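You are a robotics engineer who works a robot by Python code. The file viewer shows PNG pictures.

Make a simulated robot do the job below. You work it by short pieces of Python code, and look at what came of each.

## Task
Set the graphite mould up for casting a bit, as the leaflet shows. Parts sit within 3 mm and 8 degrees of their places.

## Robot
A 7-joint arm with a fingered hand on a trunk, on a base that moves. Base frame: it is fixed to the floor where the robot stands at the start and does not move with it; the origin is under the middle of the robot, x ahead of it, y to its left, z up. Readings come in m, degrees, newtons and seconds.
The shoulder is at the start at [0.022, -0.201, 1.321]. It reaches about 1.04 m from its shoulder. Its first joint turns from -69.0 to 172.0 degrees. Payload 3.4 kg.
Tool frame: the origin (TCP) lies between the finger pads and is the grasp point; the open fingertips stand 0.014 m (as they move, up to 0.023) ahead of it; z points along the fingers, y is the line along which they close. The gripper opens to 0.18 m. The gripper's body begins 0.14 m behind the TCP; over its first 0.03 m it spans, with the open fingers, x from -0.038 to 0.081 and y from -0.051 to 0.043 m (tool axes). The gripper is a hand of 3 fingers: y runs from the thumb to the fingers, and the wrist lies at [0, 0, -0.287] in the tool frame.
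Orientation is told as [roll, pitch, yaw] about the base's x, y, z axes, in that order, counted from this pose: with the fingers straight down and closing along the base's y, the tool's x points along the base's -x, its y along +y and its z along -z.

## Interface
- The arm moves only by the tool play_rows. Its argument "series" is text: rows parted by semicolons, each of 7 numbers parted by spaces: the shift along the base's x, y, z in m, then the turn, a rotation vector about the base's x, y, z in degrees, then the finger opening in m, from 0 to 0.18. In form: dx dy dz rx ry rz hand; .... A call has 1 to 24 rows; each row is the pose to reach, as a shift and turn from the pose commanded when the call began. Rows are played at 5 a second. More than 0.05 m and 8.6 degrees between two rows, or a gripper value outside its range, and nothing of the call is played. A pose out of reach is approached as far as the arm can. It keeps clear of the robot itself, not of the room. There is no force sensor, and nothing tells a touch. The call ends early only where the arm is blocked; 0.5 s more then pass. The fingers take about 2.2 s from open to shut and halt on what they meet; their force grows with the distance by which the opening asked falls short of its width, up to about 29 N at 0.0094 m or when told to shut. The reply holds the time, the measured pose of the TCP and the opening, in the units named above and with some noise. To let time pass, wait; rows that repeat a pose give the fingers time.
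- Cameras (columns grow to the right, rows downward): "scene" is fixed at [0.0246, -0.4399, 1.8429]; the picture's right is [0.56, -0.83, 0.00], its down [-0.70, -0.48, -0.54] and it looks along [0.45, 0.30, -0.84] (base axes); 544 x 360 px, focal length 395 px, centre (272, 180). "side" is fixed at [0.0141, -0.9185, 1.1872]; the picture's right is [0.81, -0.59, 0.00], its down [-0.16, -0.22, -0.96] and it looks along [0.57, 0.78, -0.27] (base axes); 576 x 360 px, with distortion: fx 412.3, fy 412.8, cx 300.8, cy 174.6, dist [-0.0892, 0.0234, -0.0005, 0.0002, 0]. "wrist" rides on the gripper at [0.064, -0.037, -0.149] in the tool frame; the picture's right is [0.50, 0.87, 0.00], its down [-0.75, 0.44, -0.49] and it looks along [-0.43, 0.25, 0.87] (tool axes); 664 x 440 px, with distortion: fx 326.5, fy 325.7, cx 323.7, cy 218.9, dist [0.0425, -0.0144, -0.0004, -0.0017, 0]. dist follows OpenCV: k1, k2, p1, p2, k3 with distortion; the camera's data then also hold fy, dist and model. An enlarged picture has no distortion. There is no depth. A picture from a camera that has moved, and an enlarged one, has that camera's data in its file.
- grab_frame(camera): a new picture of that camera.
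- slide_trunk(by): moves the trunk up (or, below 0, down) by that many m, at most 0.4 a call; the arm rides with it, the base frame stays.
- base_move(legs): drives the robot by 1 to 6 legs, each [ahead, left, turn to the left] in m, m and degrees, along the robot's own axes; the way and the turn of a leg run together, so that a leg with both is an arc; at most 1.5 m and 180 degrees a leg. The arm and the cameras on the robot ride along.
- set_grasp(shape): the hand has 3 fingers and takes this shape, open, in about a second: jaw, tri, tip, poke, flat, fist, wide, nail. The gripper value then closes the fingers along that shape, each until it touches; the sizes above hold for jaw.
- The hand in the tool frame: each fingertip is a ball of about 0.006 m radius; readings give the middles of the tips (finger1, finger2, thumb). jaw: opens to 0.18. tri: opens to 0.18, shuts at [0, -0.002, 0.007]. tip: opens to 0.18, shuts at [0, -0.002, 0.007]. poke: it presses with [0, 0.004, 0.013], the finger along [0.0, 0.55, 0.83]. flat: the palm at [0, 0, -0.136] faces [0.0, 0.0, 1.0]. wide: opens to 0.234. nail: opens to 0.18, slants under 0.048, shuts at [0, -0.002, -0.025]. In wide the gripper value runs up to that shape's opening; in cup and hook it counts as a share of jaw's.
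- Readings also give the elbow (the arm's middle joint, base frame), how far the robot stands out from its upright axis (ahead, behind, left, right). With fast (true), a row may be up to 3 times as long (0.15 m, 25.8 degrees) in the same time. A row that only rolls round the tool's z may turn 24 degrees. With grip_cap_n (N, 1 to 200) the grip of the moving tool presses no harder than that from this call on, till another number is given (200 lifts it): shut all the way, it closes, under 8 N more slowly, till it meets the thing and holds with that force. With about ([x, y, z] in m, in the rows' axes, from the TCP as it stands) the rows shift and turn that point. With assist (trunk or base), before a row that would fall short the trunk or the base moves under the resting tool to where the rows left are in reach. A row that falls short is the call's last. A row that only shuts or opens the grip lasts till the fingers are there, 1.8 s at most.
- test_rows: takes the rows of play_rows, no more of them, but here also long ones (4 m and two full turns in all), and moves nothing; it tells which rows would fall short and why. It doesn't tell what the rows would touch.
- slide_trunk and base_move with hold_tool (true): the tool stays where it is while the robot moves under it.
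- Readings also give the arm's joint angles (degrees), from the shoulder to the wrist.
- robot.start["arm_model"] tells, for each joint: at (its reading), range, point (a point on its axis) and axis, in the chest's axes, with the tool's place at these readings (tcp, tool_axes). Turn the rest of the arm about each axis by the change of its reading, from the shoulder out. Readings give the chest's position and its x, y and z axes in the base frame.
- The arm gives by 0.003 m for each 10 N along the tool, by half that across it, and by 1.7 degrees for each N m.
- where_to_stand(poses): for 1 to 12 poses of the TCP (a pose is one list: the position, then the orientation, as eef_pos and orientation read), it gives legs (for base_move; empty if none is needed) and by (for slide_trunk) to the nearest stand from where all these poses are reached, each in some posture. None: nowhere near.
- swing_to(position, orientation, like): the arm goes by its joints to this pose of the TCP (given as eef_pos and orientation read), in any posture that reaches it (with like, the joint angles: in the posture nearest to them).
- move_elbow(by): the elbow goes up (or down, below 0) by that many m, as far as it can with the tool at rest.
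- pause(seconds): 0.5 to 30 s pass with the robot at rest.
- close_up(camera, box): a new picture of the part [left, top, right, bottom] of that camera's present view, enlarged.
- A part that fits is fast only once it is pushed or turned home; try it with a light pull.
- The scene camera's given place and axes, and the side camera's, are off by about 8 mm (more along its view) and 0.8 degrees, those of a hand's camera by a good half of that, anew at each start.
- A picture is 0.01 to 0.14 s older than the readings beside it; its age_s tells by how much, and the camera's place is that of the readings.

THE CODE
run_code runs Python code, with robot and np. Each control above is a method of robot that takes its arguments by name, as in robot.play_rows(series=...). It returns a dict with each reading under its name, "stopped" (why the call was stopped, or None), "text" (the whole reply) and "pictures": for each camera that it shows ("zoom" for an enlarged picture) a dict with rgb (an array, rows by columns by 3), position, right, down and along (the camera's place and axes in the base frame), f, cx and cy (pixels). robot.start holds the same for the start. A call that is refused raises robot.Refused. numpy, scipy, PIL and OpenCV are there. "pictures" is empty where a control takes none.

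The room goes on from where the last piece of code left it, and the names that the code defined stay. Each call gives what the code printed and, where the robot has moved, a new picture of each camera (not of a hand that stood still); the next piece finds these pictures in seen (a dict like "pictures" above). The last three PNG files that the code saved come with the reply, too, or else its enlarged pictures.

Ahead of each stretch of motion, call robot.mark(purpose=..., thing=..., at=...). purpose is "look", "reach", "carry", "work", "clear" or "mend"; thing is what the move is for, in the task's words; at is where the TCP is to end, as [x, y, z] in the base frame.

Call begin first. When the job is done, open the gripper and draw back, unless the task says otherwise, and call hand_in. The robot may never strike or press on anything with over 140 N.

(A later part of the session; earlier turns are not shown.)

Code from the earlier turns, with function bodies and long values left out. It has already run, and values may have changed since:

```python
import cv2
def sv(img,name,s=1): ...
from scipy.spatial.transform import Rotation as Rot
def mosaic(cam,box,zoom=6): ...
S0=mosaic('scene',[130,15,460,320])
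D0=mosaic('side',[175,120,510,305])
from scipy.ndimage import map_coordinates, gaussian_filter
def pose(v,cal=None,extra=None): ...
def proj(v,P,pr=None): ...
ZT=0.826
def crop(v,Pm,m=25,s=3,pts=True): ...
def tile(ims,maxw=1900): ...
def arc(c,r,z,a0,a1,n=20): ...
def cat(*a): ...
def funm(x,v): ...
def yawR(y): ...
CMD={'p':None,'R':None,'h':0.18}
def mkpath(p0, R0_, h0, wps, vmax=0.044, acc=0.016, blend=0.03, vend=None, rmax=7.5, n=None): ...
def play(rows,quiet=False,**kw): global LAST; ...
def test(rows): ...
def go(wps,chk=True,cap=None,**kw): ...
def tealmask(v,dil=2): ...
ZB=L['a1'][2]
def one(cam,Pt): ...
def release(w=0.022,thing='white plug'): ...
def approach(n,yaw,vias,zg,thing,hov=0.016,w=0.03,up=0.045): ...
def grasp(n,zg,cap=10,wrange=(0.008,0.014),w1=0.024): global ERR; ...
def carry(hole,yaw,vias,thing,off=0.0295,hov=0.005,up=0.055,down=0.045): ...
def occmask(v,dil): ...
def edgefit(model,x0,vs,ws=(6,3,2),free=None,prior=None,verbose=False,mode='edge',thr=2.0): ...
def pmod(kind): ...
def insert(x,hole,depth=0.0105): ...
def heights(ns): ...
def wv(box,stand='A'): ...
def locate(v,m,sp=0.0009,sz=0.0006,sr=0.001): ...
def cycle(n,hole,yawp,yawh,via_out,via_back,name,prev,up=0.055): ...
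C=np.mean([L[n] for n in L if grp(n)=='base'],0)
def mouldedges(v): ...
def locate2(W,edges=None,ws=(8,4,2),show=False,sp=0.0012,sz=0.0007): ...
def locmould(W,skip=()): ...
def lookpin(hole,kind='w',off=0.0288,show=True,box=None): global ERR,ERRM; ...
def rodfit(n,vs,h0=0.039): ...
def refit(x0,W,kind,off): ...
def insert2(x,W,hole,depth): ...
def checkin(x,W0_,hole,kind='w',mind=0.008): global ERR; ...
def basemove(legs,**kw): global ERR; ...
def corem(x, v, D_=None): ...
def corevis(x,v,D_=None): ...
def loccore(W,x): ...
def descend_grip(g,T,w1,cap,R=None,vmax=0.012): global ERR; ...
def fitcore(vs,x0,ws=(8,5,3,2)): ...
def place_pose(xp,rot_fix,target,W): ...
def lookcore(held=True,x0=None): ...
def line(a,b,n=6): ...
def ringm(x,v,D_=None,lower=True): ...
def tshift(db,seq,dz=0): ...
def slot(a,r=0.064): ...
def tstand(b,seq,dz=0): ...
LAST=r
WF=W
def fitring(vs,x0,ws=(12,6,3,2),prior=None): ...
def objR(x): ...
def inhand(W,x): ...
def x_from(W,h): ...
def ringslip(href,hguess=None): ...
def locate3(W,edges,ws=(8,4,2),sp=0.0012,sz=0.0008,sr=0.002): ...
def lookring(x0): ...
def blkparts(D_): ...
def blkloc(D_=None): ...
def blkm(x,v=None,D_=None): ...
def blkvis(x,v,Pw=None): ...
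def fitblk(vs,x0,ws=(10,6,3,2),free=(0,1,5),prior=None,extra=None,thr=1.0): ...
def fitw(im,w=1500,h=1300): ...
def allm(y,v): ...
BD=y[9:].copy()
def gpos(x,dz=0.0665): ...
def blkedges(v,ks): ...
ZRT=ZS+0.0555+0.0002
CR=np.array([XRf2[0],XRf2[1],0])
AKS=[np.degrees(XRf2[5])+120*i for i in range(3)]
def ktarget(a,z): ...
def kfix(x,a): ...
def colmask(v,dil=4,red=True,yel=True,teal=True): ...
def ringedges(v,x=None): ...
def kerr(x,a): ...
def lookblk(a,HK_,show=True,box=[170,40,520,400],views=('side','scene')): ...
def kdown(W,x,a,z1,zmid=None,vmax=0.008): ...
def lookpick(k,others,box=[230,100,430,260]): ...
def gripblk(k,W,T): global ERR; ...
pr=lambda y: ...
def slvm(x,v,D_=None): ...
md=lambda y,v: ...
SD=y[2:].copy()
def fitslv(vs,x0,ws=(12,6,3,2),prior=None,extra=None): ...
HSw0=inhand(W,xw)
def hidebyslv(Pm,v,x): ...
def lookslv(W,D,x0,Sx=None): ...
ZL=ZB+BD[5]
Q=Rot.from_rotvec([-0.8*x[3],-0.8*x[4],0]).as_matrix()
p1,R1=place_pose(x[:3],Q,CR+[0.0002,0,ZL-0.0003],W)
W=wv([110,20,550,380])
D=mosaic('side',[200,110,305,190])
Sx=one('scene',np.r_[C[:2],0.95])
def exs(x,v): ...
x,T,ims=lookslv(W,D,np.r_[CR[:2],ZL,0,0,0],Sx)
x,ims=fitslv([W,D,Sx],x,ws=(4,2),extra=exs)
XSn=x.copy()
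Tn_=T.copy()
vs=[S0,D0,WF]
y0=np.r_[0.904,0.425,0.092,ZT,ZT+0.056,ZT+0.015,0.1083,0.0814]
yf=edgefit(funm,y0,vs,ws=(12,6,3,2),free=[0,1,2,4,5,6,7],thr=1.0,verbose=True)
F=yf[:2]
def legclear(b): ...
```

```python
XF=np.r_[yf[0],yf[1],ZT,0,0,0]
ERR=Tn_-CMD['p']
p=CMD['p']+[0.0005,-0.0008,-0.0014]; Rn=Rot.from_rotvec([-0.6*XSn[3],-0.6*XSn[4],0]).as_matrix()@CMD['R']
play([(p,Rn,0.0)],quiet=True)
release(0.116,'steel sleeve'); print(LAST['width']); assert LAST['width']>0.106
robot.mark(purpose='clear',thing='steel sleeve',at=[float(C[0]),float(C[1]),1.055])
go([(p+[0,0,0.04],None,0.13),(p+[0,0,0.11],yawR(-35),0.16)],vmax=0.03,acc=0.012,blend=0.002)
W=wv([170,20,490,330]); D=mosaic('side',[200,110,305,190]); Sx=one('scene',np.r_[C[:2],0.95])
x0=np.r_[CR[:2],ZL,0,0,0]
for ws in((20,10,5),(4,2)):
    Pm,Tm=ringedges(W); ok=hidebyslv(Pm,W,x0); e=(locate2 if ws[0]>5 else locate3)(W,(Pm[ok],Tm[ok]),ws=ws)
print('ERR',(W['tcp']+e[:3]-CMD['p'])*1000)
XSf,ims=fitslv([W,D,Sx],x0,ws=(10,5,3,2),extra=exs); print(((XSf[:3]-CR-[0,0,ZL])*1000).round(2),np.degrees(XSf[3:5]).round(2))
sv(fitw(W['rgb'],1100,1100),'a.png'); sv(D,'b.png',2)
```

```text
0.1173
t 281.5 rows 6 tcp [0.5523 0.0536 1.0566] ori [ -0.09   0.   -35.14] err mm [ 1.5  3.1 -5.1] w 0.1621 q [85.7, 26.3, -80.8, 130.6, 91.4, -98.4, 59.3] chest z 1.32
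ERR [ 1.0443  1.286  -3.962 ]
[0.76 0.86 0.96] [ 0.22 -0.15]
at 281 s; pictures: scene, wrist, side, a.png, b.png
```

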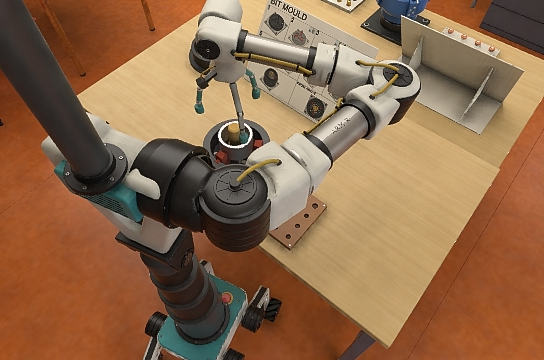

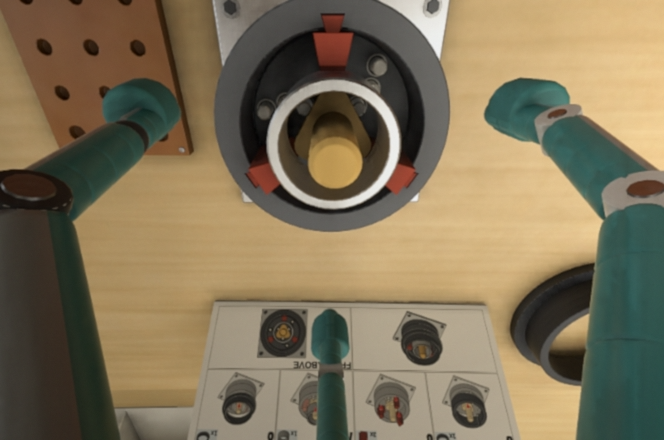

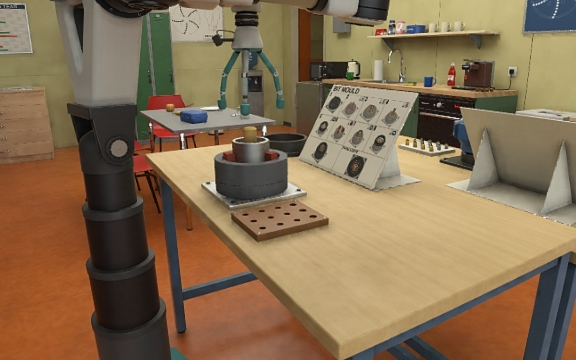

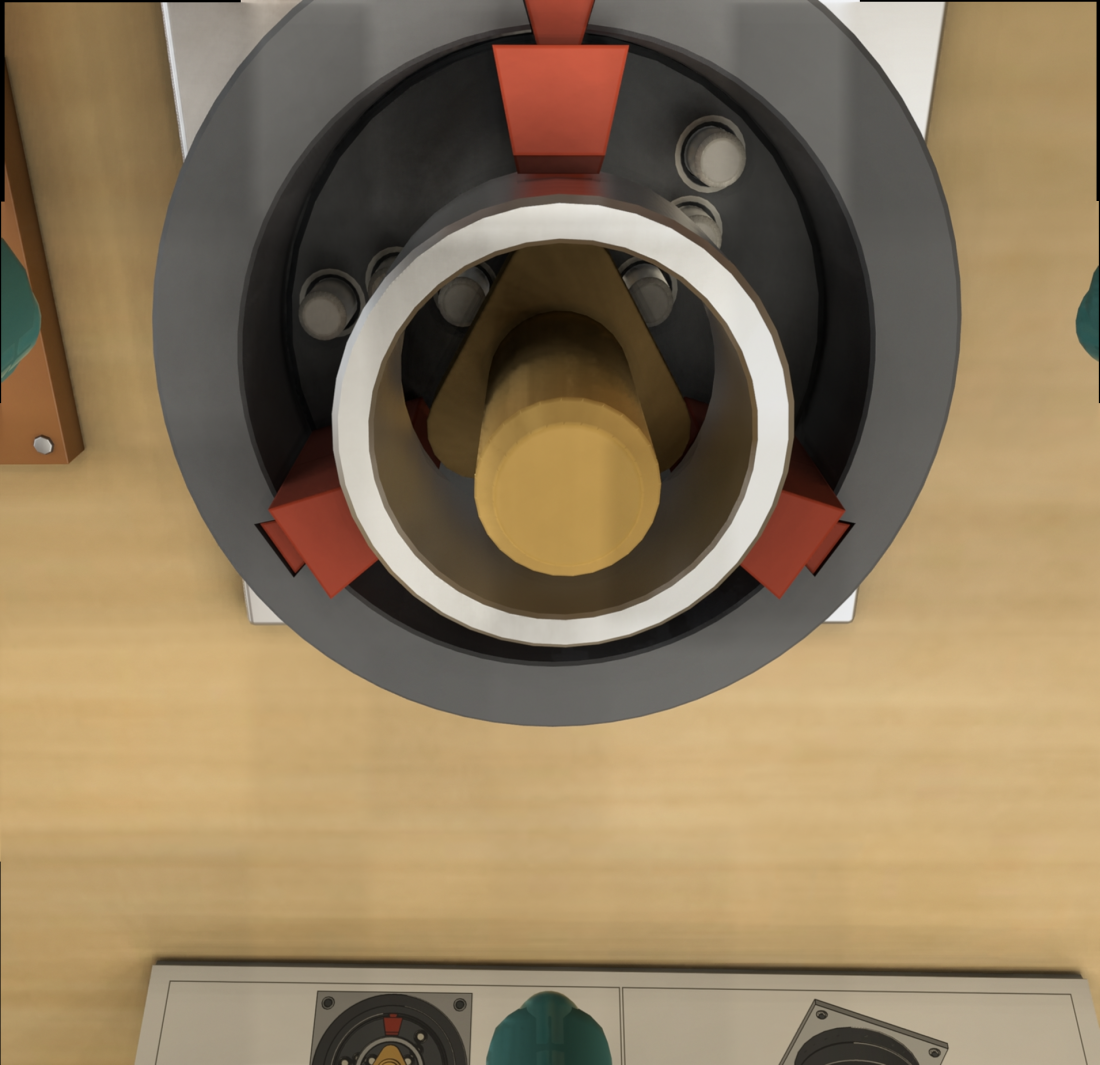

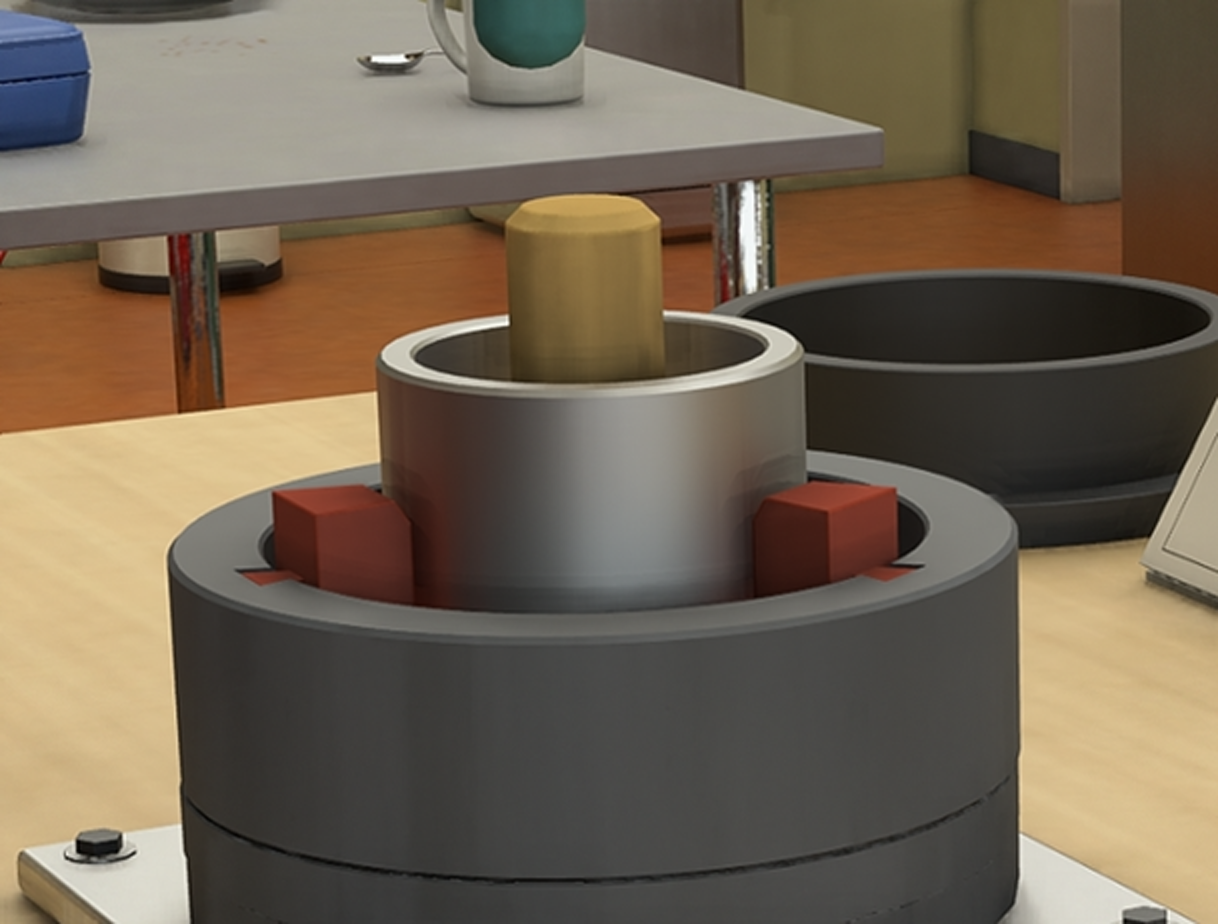

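```python
ERR=np.array([0.0008,0.0015,-0.0042])
b0=np.array(LAST['robot x, y, heading']); b1=np.array([0.09,0.425,33.0]); th=np.radians(b1[2]-b0[2]); a_=np.radians(b0[2])+th/2
d=b1[:2]-b0[:2]; v_=np.array([np.cos(a_)*d[0]+np.sin(a_)*d[1],-np.sin(a_)*d[0]+np.cos(a_)*d[1]])/(np.sin(th/2)/(th/2)); print(v_,np.degrees(th))
robot.mark(purpose='reach',thing='funnel ring',at=[float(XF[0]),float(XF[1]),0.86])
r=basemove([[float(v_[0]),float(v_[1]),float(np.degrees(th))]]); LAST=r; print(r['text'])
```

```text
[0.0975 0.4598] 22.8
None [0.0915, 0.4251, 32.5] [0.414  0.6529 1.058 ] [ -0.03   0.01 -12.47] [85.7, 26.3, -80.7, 130.6, 91.4, -98.4, 59.3]
t: 284.9
eef_pos: [0.4143, 0.6533, 1.0581]
orientation: [-0.1, 0.1, -12.6]
width: 0.1621
shape: wide
fingertips: [[0.0752, 0.0434, 0.008], [-0.0749, 0.0435, 0.0077], [-0.0002, -0.0867, 0.0082]]
joint angles: [85.7, 26.3, -80.7, 130.6, 91.4, -98.4, 59.3]
elbow: [0.6009, 0.3402, 1.2969]
trunk travel left (down, up): [-0.426, 0.116]
robot x, y, heading: [0.0915, 0.4251, 32.5]
stands out: [0.49, 0.281, 0.271, 0.415]
chest position: [0.1011, 0.4253, 1.3208]
chest axes: [[0.842, 0.5394, -0.0112], [-0.5394, 0.842, 0.0027], [0.0109, 0.0038, 0.9999]]
at 285 s; pictures: scene, wrist, side
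```

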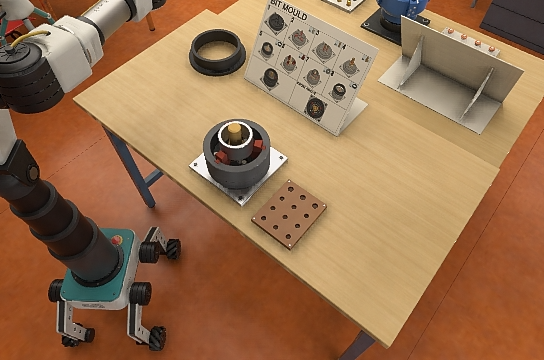

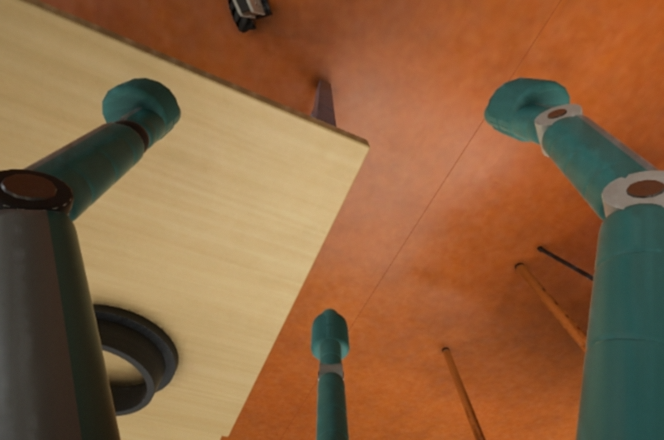

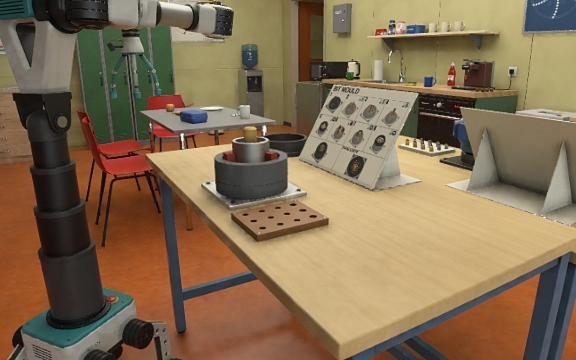

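```python
SM=mosaic('scene',[185,105,295,210])
YF=-45; td=np.array([np.cos(np.radians(270+YF)),np.sin(np.radians(270+YF)),0])
RF=Rot.from_rotvec(np.radians(4)*np.cross([0,0,1.],td)).as_matrix()@yawR(YF)
HF=yf[4]-ZT
gF=XF[:3]+[0,0,HF-0.023]-RF@np.array([0,0,0.006]); print(gF)
p=CMD['p'].copy()
go([((0.75,0.50,1.02),None,0.205),(gF+[0,0,0.11]-ERR,RF,0.212),(gF+[0,0,0.045]-ERR,RF,0.212)],vmax=0.04,acc=0.012,vend=0.008); print(LAST['fingertips'])
FDm=np.array([yf[2],HF,yf[5]-ZT,yf[6],yf[7],yf[2]-0.0012])
def fnm(x,v,D_=None):
    ro,h,hf,rf,ri,rt=FDm if D_ is None else D_
    Q=Rot.from_rotvec([x[3],x[4],0]).as_matrix(); cp=Q.T@(pose(v)[0]-x[:3]); a=np.arctan2(cp[1],cp[0]); dist=np.linalg.norm(cp[:2])
    out=[arc([0,0],ri,h,0,6.25,80),arc([0,0],rt,h,0,6.25,80)]
    if dist>0.2:
        for r_,z0,z1 in((ro,hf+0.008,h+0.004),(rf,-0.002,hf+0.002)):
            hh=np.arccos(r_/dist)
            for sg in(1,-1): out.append(line([r_*np.cos(a+sg*hh),r_*np.sin(a+sg*hh),z0],[r_*np.cos(a+sg*hh),r_*np.sin(a+sg*hh),z1],10))
        out.append(arc([0,0],rf-0.0003,0.0005,a-1.2,a+1.2,40)); out.append(arc([0,0],rf-0.0005,hf,a-1.8,a+1.8,50))
    Pm,Tm=cat(*out); return Pm@Q.T+x[:3],Tm@Q.T
W=wv([90,5,580,400]); e=locate2(W,fnm(XF,W),ws=(30,14,6,3,2),sp=0.003,sz=0.001); T=W['tcp']+e[:3]; print((T-gF)*1000,(T-CMD['p'])*1000)
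Pm=fnm(XF,W)[0]; im=cv2.resize(W['rgb'],None,fx=0.45,fy=0.45,interpolation=cv2.INTER_AREA)
for u in proj(W,Pm)*0.45: cv2.circle(im,(int(u[0]),int(u[1])),1,(0,255,0),-1)
sv(im,'a.png')
```

```text
[0.903  0.4237 0.8608]
t 289.8 rows 21 tcp [0.9039 0.4227 0.9049] ori [  4.01  -0.15 -45.36] err mm [ 1.7  0.5 -5.1] w 0.2116 q [73.1, 47.3, -79.9, 67.4, 79.4, -79.0, 7.7] chest z 1.3237
[[0.097, 0.0559, -0.0028], [-0.0964, 0.0569, -0.0031], [0.0001, -0.1132, -0.003]]
[-0.7784 -1.7879 44.6792] [ 0.0216 -0.2879 -4.5208]
at 290 s; pictures: scene, wrist, side, a.png
```

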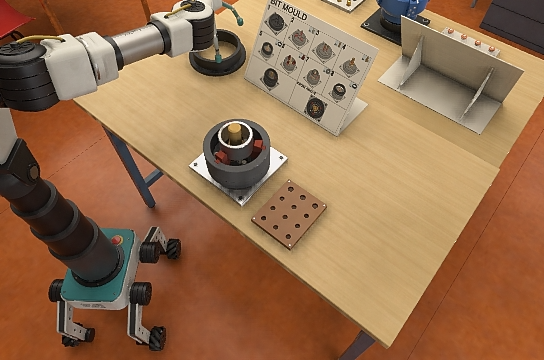

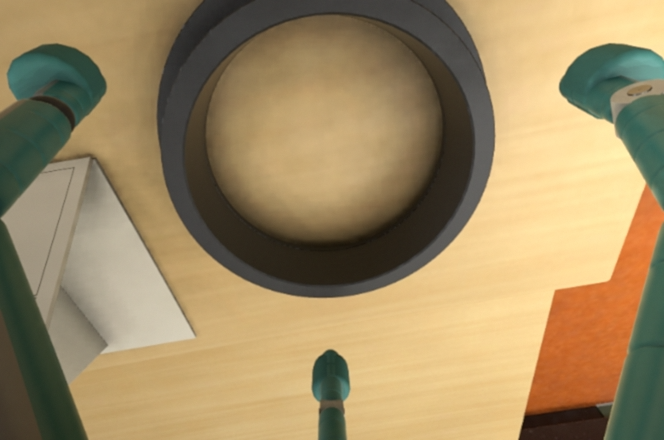

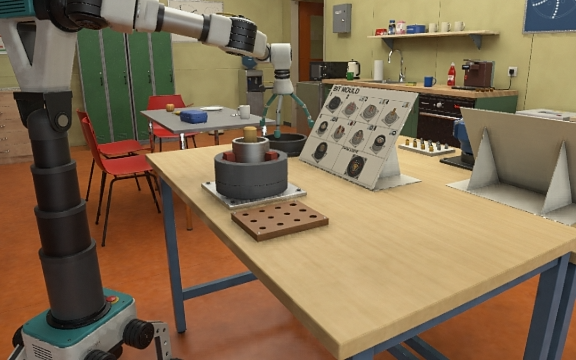

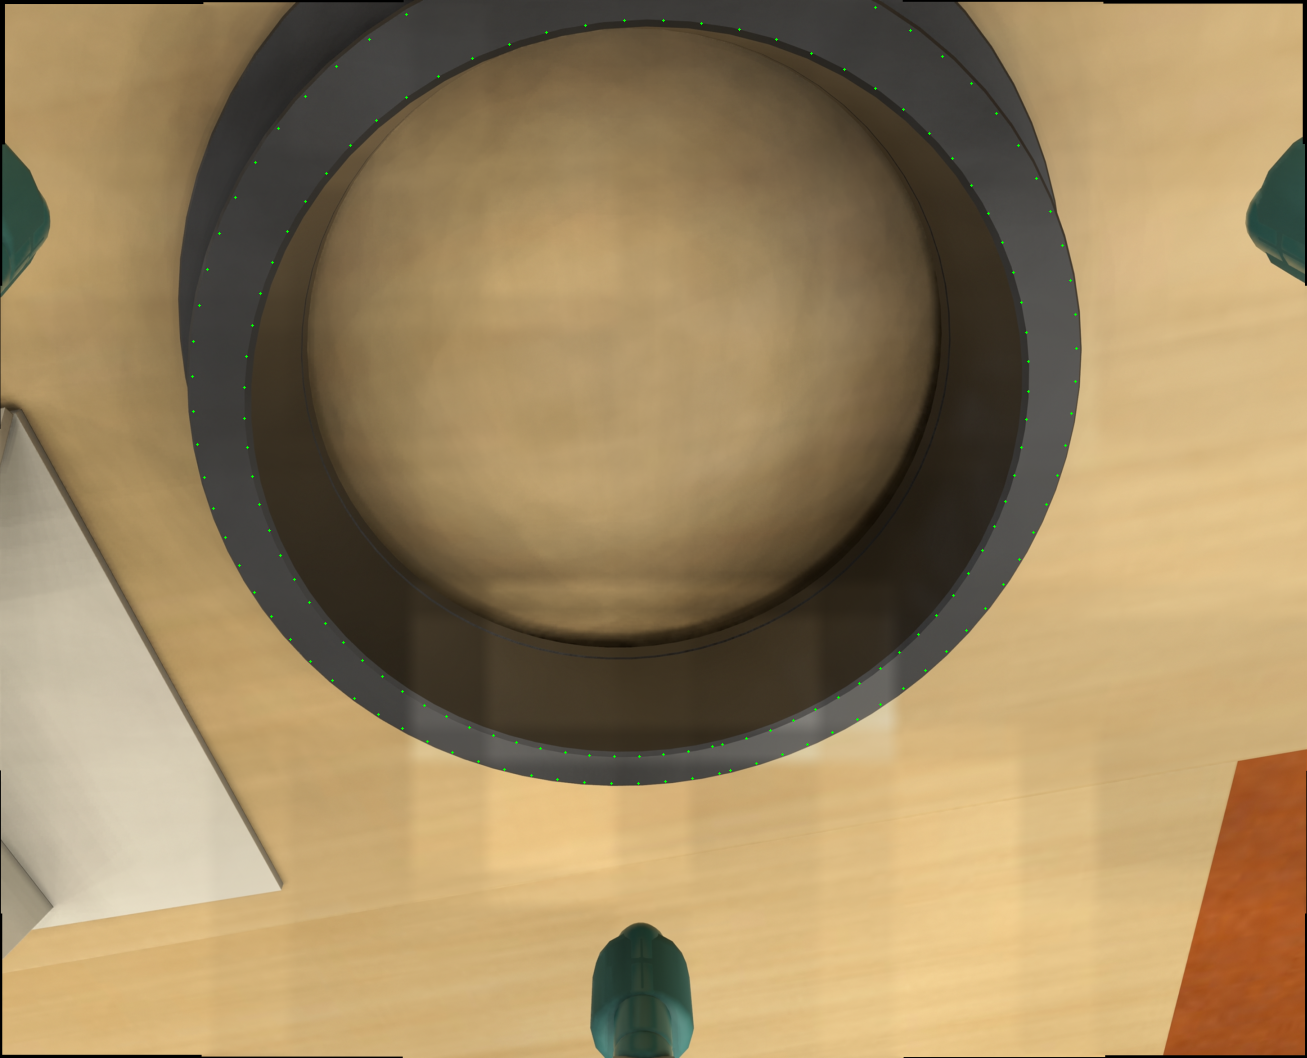

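```python
descend_grip(gF,T,0.204,200,R=Rot.from_euler('z',0.3,degrees=True).as_matrix()@RF,vmax=0.014); print(LAST['fingertips'])
def fitfun(vs,x0,ws=(12,6,3,2),prior=None,extra=None):
    for v in vs:
        tealmask(v,5 if v['cam']=='wrist' else 3)
        if extra: v['mask']=(lambda tm,vis:(lambda Pm,uv: tm(Pm,uv)&vis))(v['mask'],extra(x0,v))
    x=edgefit(lambda x,v: fnm(x,v),x0[:5],vs,ws=ws,thr=1.0,prior=prior)
    ims=[]
    for v in vs:
        v.pop('mask'); im=crop(v,fnm(x,v)[0],s=2,m=50) if v['cam']!='wrist' else None
        if im is None:
            im=cv2.resize(v['rgb'],None,fx=0.25,fy=0.25,interpolation=cv2.INTER_AREA)
            for u in proj(v,fnm(x,v)[0])*0.25: cv2.circle(im,(int(u[0]),int(u[1])),1,(0,255,0),-1)
        ims.append(im)
    return np.r_[x,0],ims
FB=[70,5,600,400]
W=wv(FB); D=mosaic('side',[245,105,330,165]); Sx=mosaic('scene',[172,10,265,85])
xw,ims=fitfun([W],XF,ws=(30,14,6,3,2)); HFw0=inhand(W,xw); print((xw[:3]-XF[:3])*1000,np.degrees(xw[3:5]),HFw0[0]*1000,HFw0[1][:,2])
x,ims2=fitfun([Sx],XF,ws=(8,4,2)); print((x[:3]-XF[:3])*1000,np.degrees(x[3:5]))
sv(fitw(tile(ims+ims2)),'a.png'); sv(D,'b.png',2)
```

```text
t 292.8 rows 6 tcp [0.9035 0.4237 0.8607] ori [  3.97   0.03 -44.87] err mm [ 0.5 -0.3 -4.6] w 0.1756 q [71.4, 45.5, -82.7, 63.9, 80.1, -74.4, 6.1] chest z 1.3193
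[[0.0853, 0.0495, 0.003], [-0.0849, 0.0511, 0.0028], [0.0004, -0.0923, 0.0057]]
[ 1.3458  3.1736 -0.0695] [1.8964 0.9683] [ 1.3688  0.7815 39.3291] [-0.0348  0.0577 -0.9977]
[-0.4711 -0.0634  3.9252] [ 0.2649 -0.0753]
at 293 s; pictures: scene, wrist, side, a.png, b.png
```

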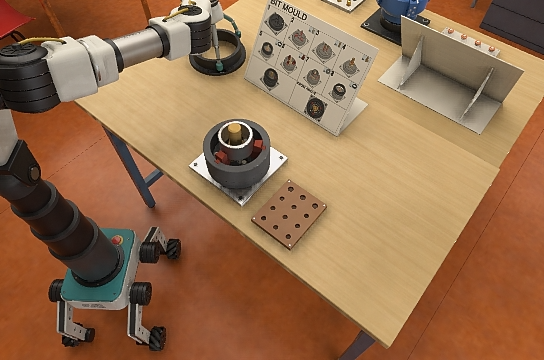

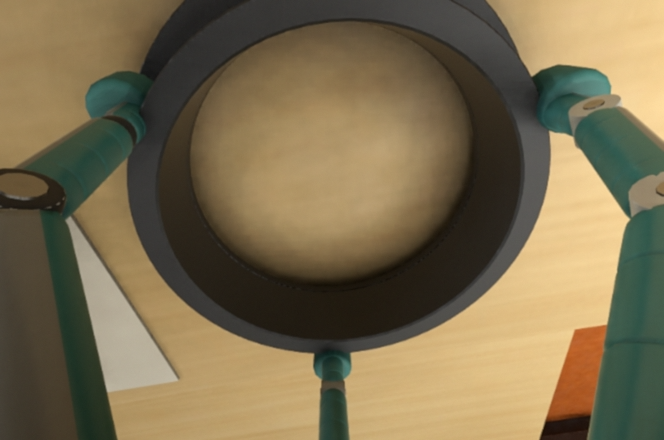

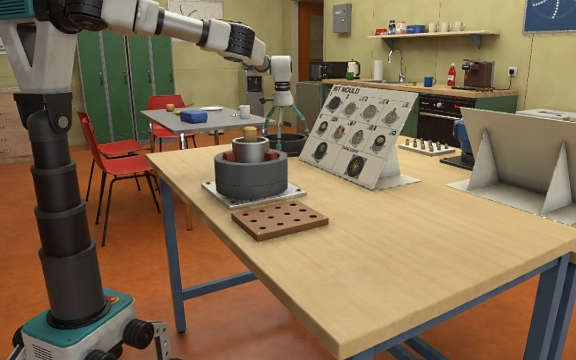

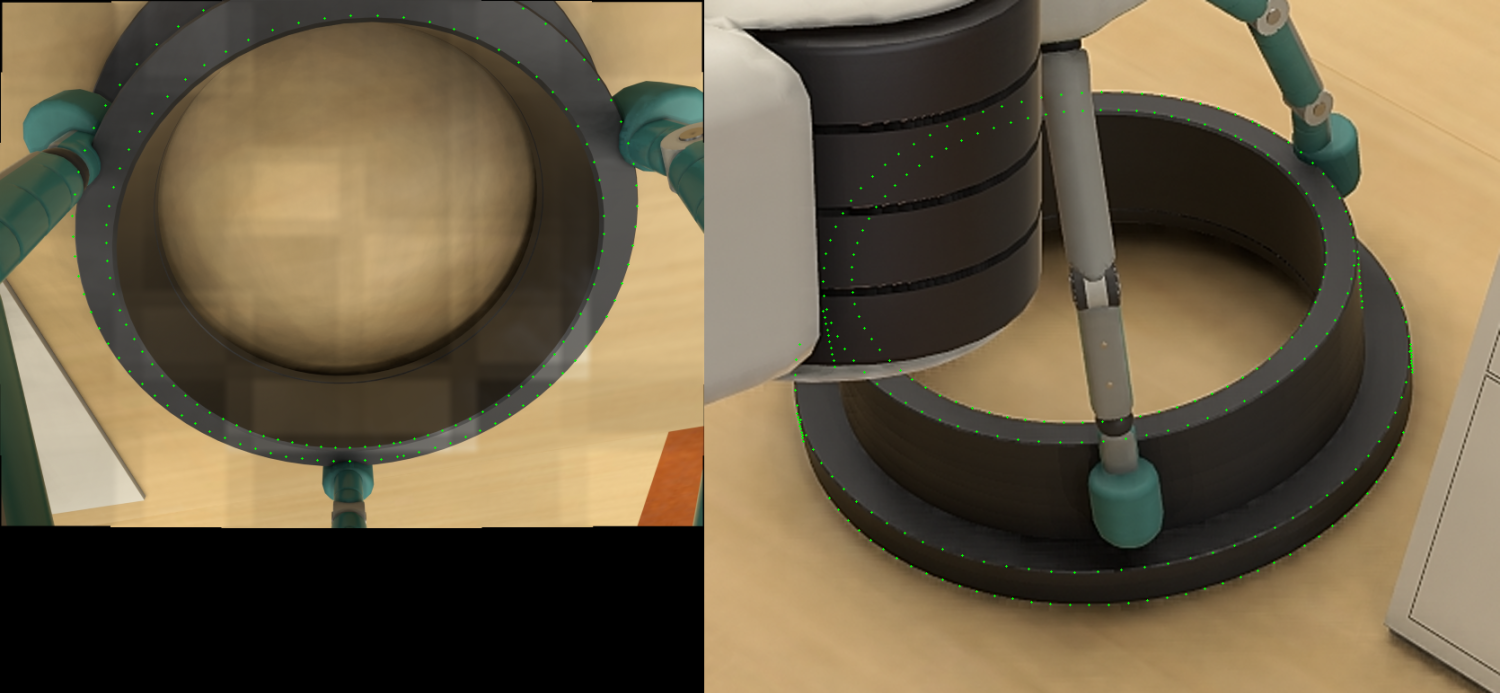

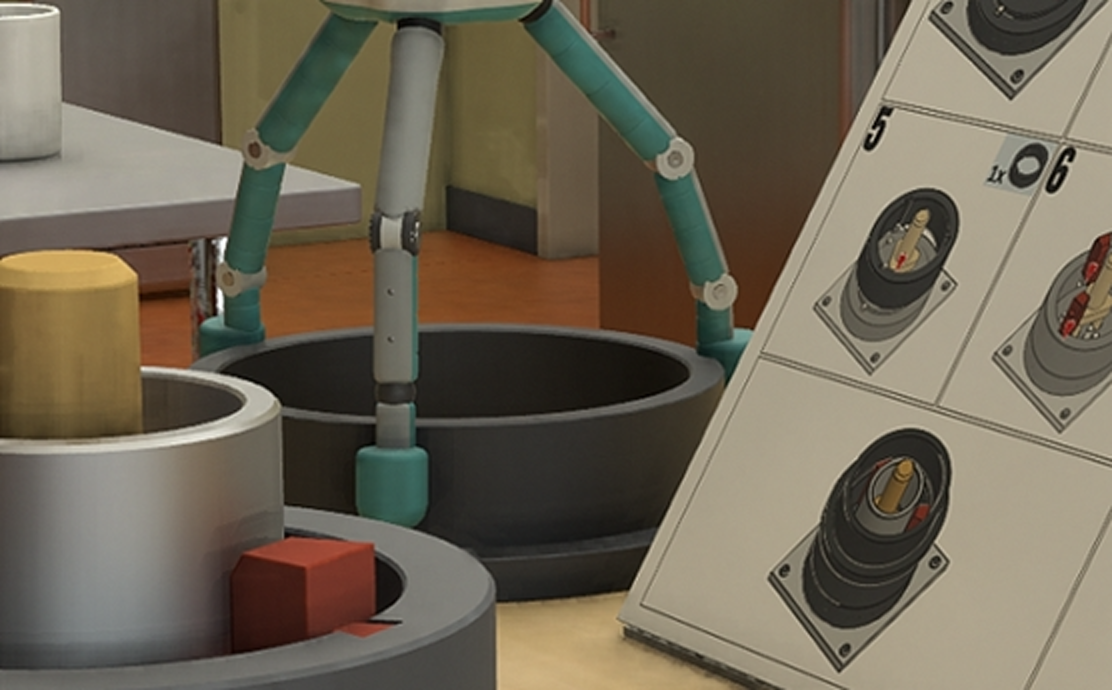

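```python
def rimpts():
    g_=np.mean([robot.grab_frame(camera='wrist')['pictures']['wrist']['rgb'].astype(float) for _ in range(3)],0)[...,0]
    out=[]
    for c in (200,240,280,390,430,470):   # far rim against the background
        col=g_[:,c-1:c+2].mean(1); d=np.gradient(gaussian_filter(col,1.0)); 
        r0={200:301,240:330,280:346,390:343,430:325,470:297}[c]; i=r0-14+np.argmax(d[r0-14:r0+15]); out.append(i+0.5*(d[i-1]-d[i+1])/(d[i-1]-2*d[i]+d[i+1]))
    for r_,c0,sg in((190,127,-1),(190,546,1)):
        row=g_[r_-1:r_+2].mean(0); d=sg*np.gradient(gaussian_filter(row,1.0)); i=c0-14+np.argmax(d[c0-14:c0+15]); out.append(i+0.5*(d[i-1]-d[i+1])/(d[i-1]-2*d[i]+d[i+1]))
    return np.array(out)
RP0=rimpts(); print(RP0.round(1))
T=W['tcp']+W['adj'][:3]
x,ims2=fitfun([Sx,D],XF,ws=(6,3,2),prior=lambda y:(y-XF[:5])/np.r_[0.003,0.003,0.0003,0.004,0.004]); print((x[:3]-XF[:3])*1000,np.degrees(x[3:5])); HFi=inhand(W,x)
robot.mark(purpose='carry',thing='funnel ring',at=[float(C[0]),float(C[1]),0.955])
go([(CMD['p']+[0,0,0.03],CMD['R'])],vmax=0.010,acc=0.003,blend=0.002); print(LAST['fingertips'])
print((rimpts()-RP0).round(1))
D=mosaic('side',[245,100,330,160]); Sx=mosaic('scene',[172,5,265,80])
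x0=x.copy(); x0[2]+=0.03
x,ims2=fitfun([Sx,D],x0,ws=(10,6,3,2)); print((x[:3]-XF[:3])*1000,np.degrees(x[3:5]))
sv(fitw(tile(ims2)),'a.png')
```

```text
[314.4 336.3 348.6 344.4 329.3 304.8 127.2 545.9]
[ 3.0859  2.8667 -0.6774] [-0.0609  0.0037]
t 294.6 rows 7 tcp [0.9057 0.425  0.8909] ori [  3.99   0.13 -44.91] err mm [ 2.7  1.  -4.4] w 0.1757 q [73.3, 46.8, -81.6, 66.4, 80.2, -77.6, 7.0] chest z 1.3182
[[0.084, 0.0506, 0.0026], [-0.0849, 0.0511, 0.0028], [-0.0003, -0.0926, 0.0069]]
[-1.  -0.5 -0.4 -0.1  0.   0.2  1.6  0.1]
[ 5.106   4.2189 27.6218] [-0.2364 -0.0028]
at 295 s; pictures: scene, wrist, side, a.png
```

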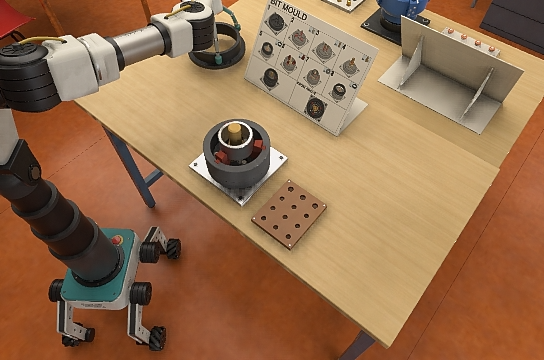

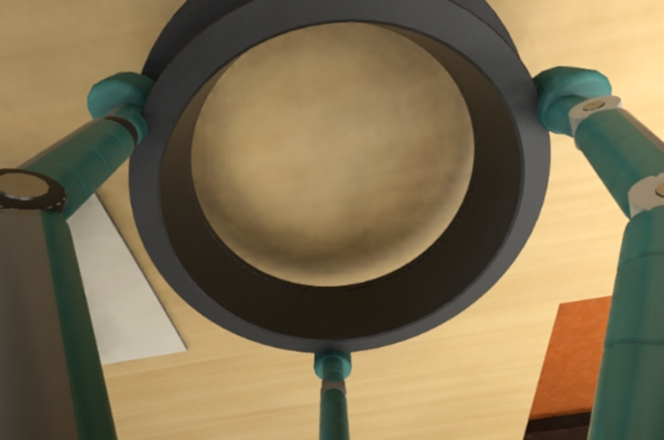

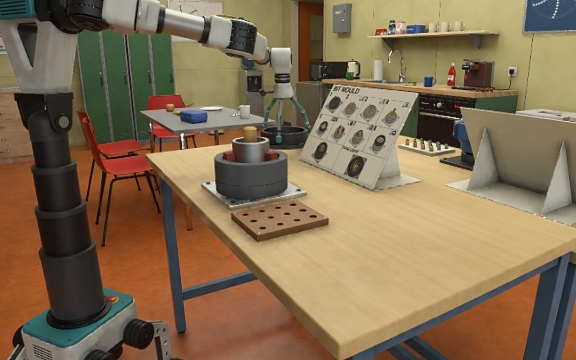

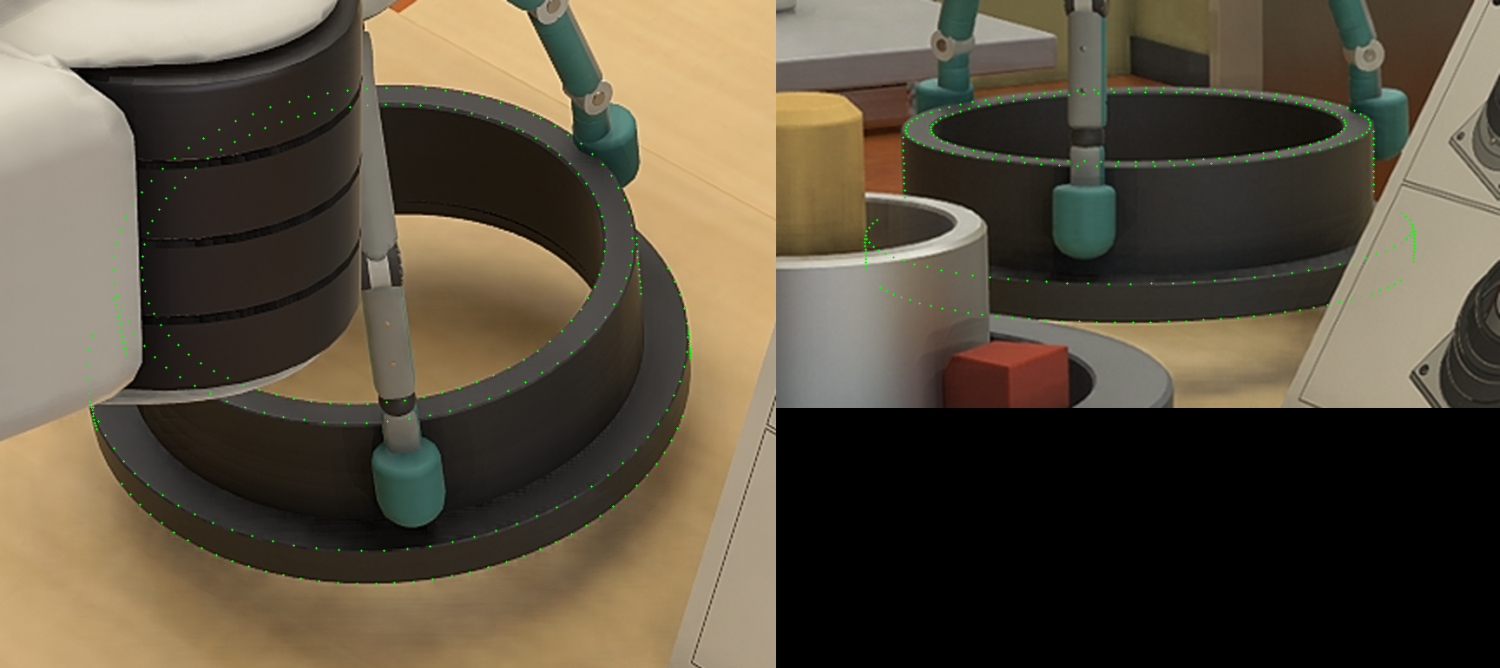

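```python
RP1=rimpts(); p=CMD['p'].copy(); OFF=np.array([0.0035,0.001,-0.0435])   # funnel bottom centre - CMD
rows=mkpath(p,CMD['R'],0.0,[((0.785,0.39,0.955),CMD['R']),((0.69,0.265,1.05),CMD['R'])],vmax=0.016,acc=0.004,blend=0.05); print(len(rows))
assert 'every row' in test(rows)
play(rows); print(LAST['fingertips']); d=rimpts()-RP1; print(d.round(1))
```

```text
24
t 299.9 rows 24 tcp [0.6911 0.2657 1.0455] ori [  3.95   0.08 -44.82] err mm [ 1.1  0.7 -4.5] w 0.1765 q [74.8, 90.1, -72.2, 126.9, 89.5, -88.3, 24.2] chest z 1.3208
[[0.084, 0.0506, 0.0026], [-0.0849, 0.0511, 0.0028], [-0.0003, -0.0926, 0.0069]]
[-1.3 -0.8 -0.6  0.   0.4  0.7  1.8  1. ]
at 300 s; pictures: scene, wrist, side
```

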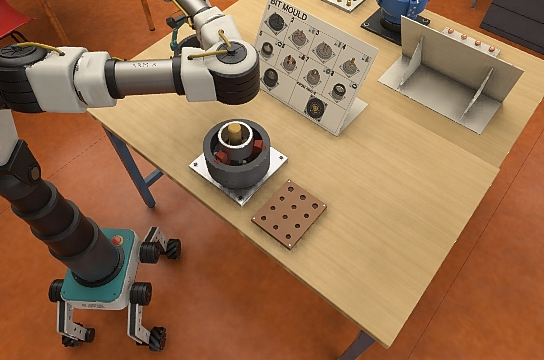

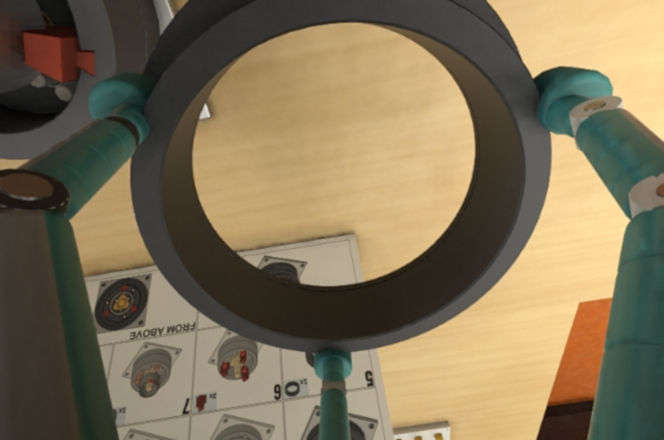

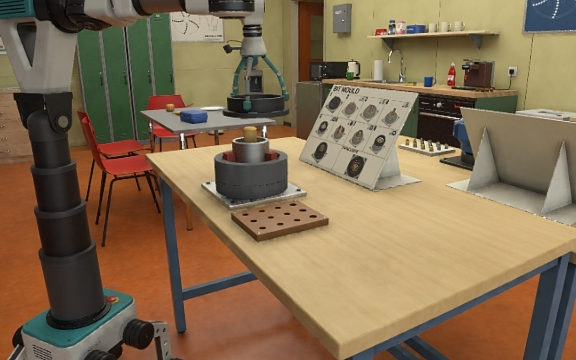

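```python
top=np.r_[CR[0]-OFF[0],CR[1]-OFF[1],1.068]
go([((0.655,0.213,1.068),CMD['R']),(top,CMD['R'])],vmax=0.016,acc=0.004,blend=0.03); print(LAST['fingertips']); d=rimpts()-RP1; print(d.round(1))
D=mosaic('side',[198,80,305,190]); x0=np.r_[CMD['p']+OFF,0,0,0]
x,ims=fitfun([D],x0,ws=(14,8,4,2),prior=lambda y:(y-x0[:5])/np.r_[0.003,0.003,0.003,0.02,0.02]); print((x[:3]-CR)*1000,np.degrees(x[3:5]))
sv(fitw(tile(ims)),'a.png')
assert abs(LAST['width']-0.176)<0.005 and abs(d).max()<6 and np.linalg.norm((x[:3]-CR)[:2])<0.008
go([(CMD['p']+[0,0,0.946-x[2]],CMD['R'])],vmax=0.013,acc=0.004,blend=0.002); print(LAST['fingertips']); print((rimpts()-RP1).round(1))
D=mosaic('side',[198,105,305,195]); Sx=mosaic('scene',[188,100,285,195]); x0=x.copy(); x0[2]=0.946
x,ims=fitfun([D,Sx],x0,ws=(14,8,4,2)); print((x[:3]-CR)*1000,np.degrees(x[3:5]))
sv(fitw(tile(ims)),'a.png'); sv(D,'b.png',2)
```

```text
t 305.5 rows 20 tcp [0.5507 0.0543 1.0633] ori [  3.96  -0.03 -44.85] err mm [ 2.2  0.9 -4.7] w 0.1848 q [81.4, 130.4, -78.8, 139.4, 97.0, -84.4, -3.1] chest z 1.3185
[[0.0853, 0.0513, 0.0032], [-0.0846, 0.052, 0.0037], [0.0, -0.091, 0.0078]]
[-2.2 -1.3 -0.8  0.2  0.8  1.3  3.   1.9]
[   1.0352    2.8687 1021.9458] [0.2539 0.0638]
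Traceback (most recent call last):
  File "code120", line 7, in <module>
    assert abs(LAST['width']-0.176)<0.005 and abs(d).max()<6 and np.linalg.norm((x[:3]-CR)[:2])<0.008
           ^^^^^^^^^^^^^^^^^^^^^^^^^^^^^^^^^^^^^^^^^^^^^^^^^^^^^^^^^^^^^^^^^^^^^^^^^^^^^^^^^^^^^^^^^^
AssertionError
at 305 s; pictures: scene, wrist, side, a.png
```

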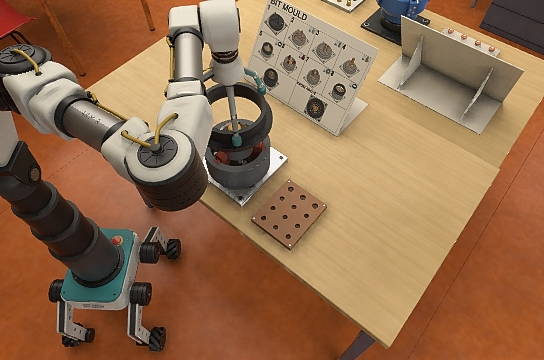

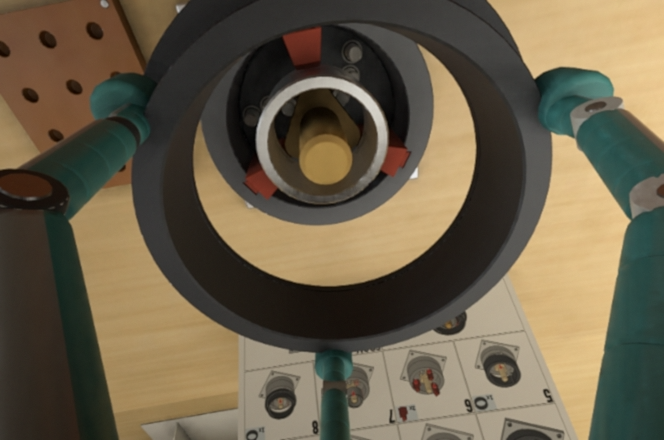

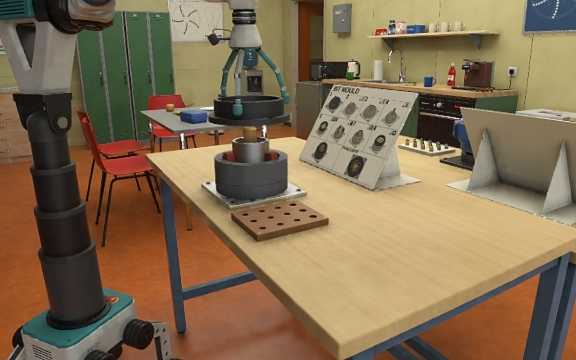

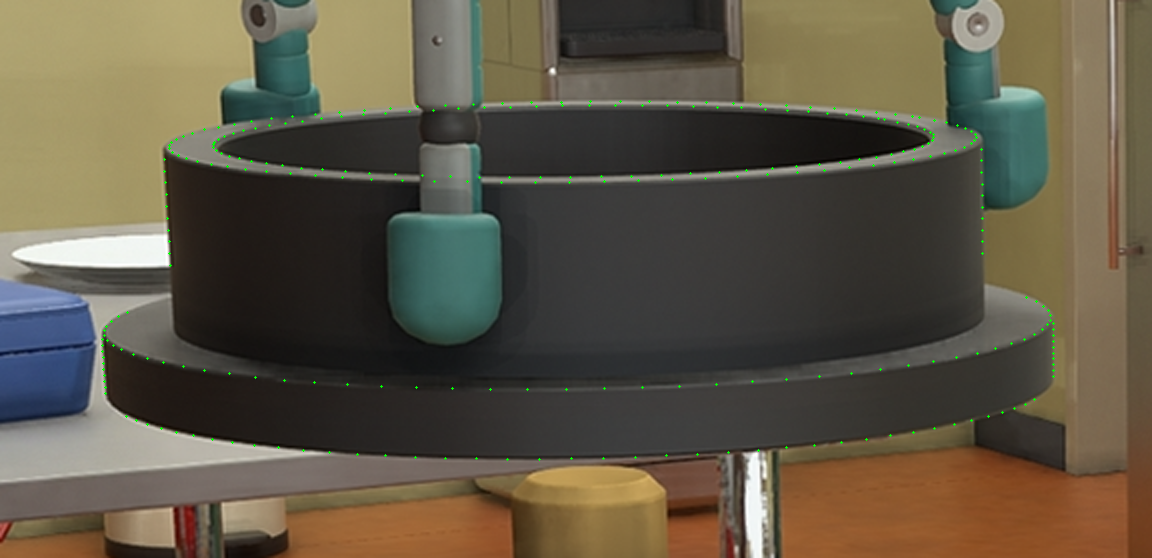

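```python
go([(CMD['p']+[-0.001,-0.0025,0.944-x[2]],CMD['R'])],vmax=0.013,acc=0.004,blend=0.002); print(LAST['fingertips']); print((rimpts()-RP1).round(1))
D=mosaic('side',[198,105,305,195]); Sx=mosaic('scene',[188,100,285,195]); x0=np.r_[CR[:2],0.944,0,0,0]
x,ims=fitfun([D],x0,ws=(14,8,4,2),prior=lambda y:(y-x0[:5])/np.r_[0.003,0.003,0.003,0.02,0.02]); print((x[:3]-CR)*1000,np.degrees(x[3:5]))
x,ims=fitfun([D,Sx],x,ws=(8,4,2)); print((x[:3]-CR)*1000,np.degrees(x[3:5]))
sv(fitw(tile(ims)),'a.png'); sv(D,'b.png',2)
W=wv(FB); sv(fitw(W['rgb'],1100,1100),'c.png')
```

```text
t 307.9 rows 9 tcp [0.5498 0.0529 0.986 ] ori [  4.     0.03 -44.85] err mm [ 2.2  2.  -4. ] w 0.1848 q [81.2, 129.0, -95.2, 138.9, 84.3, -73.6, -2.3] chest z 1.3244
[[0.0853, 0.0513, 0.0032], [-0.0846, 0.052, 0.0037], [0.0, -0.091, 0.0078]]
[-2.5 -1.8 -1.1  0.   0.5  0.9 -9.4  1.8]
[  0.5243   0.6743 944.5521] [0.3681 0.0047]
[  1.3428   1.8397 944.2899] [ 0.3598 -0.0299]
at 308 s; pictures: scene, wrist, side, a.png, b.png, c.png
```

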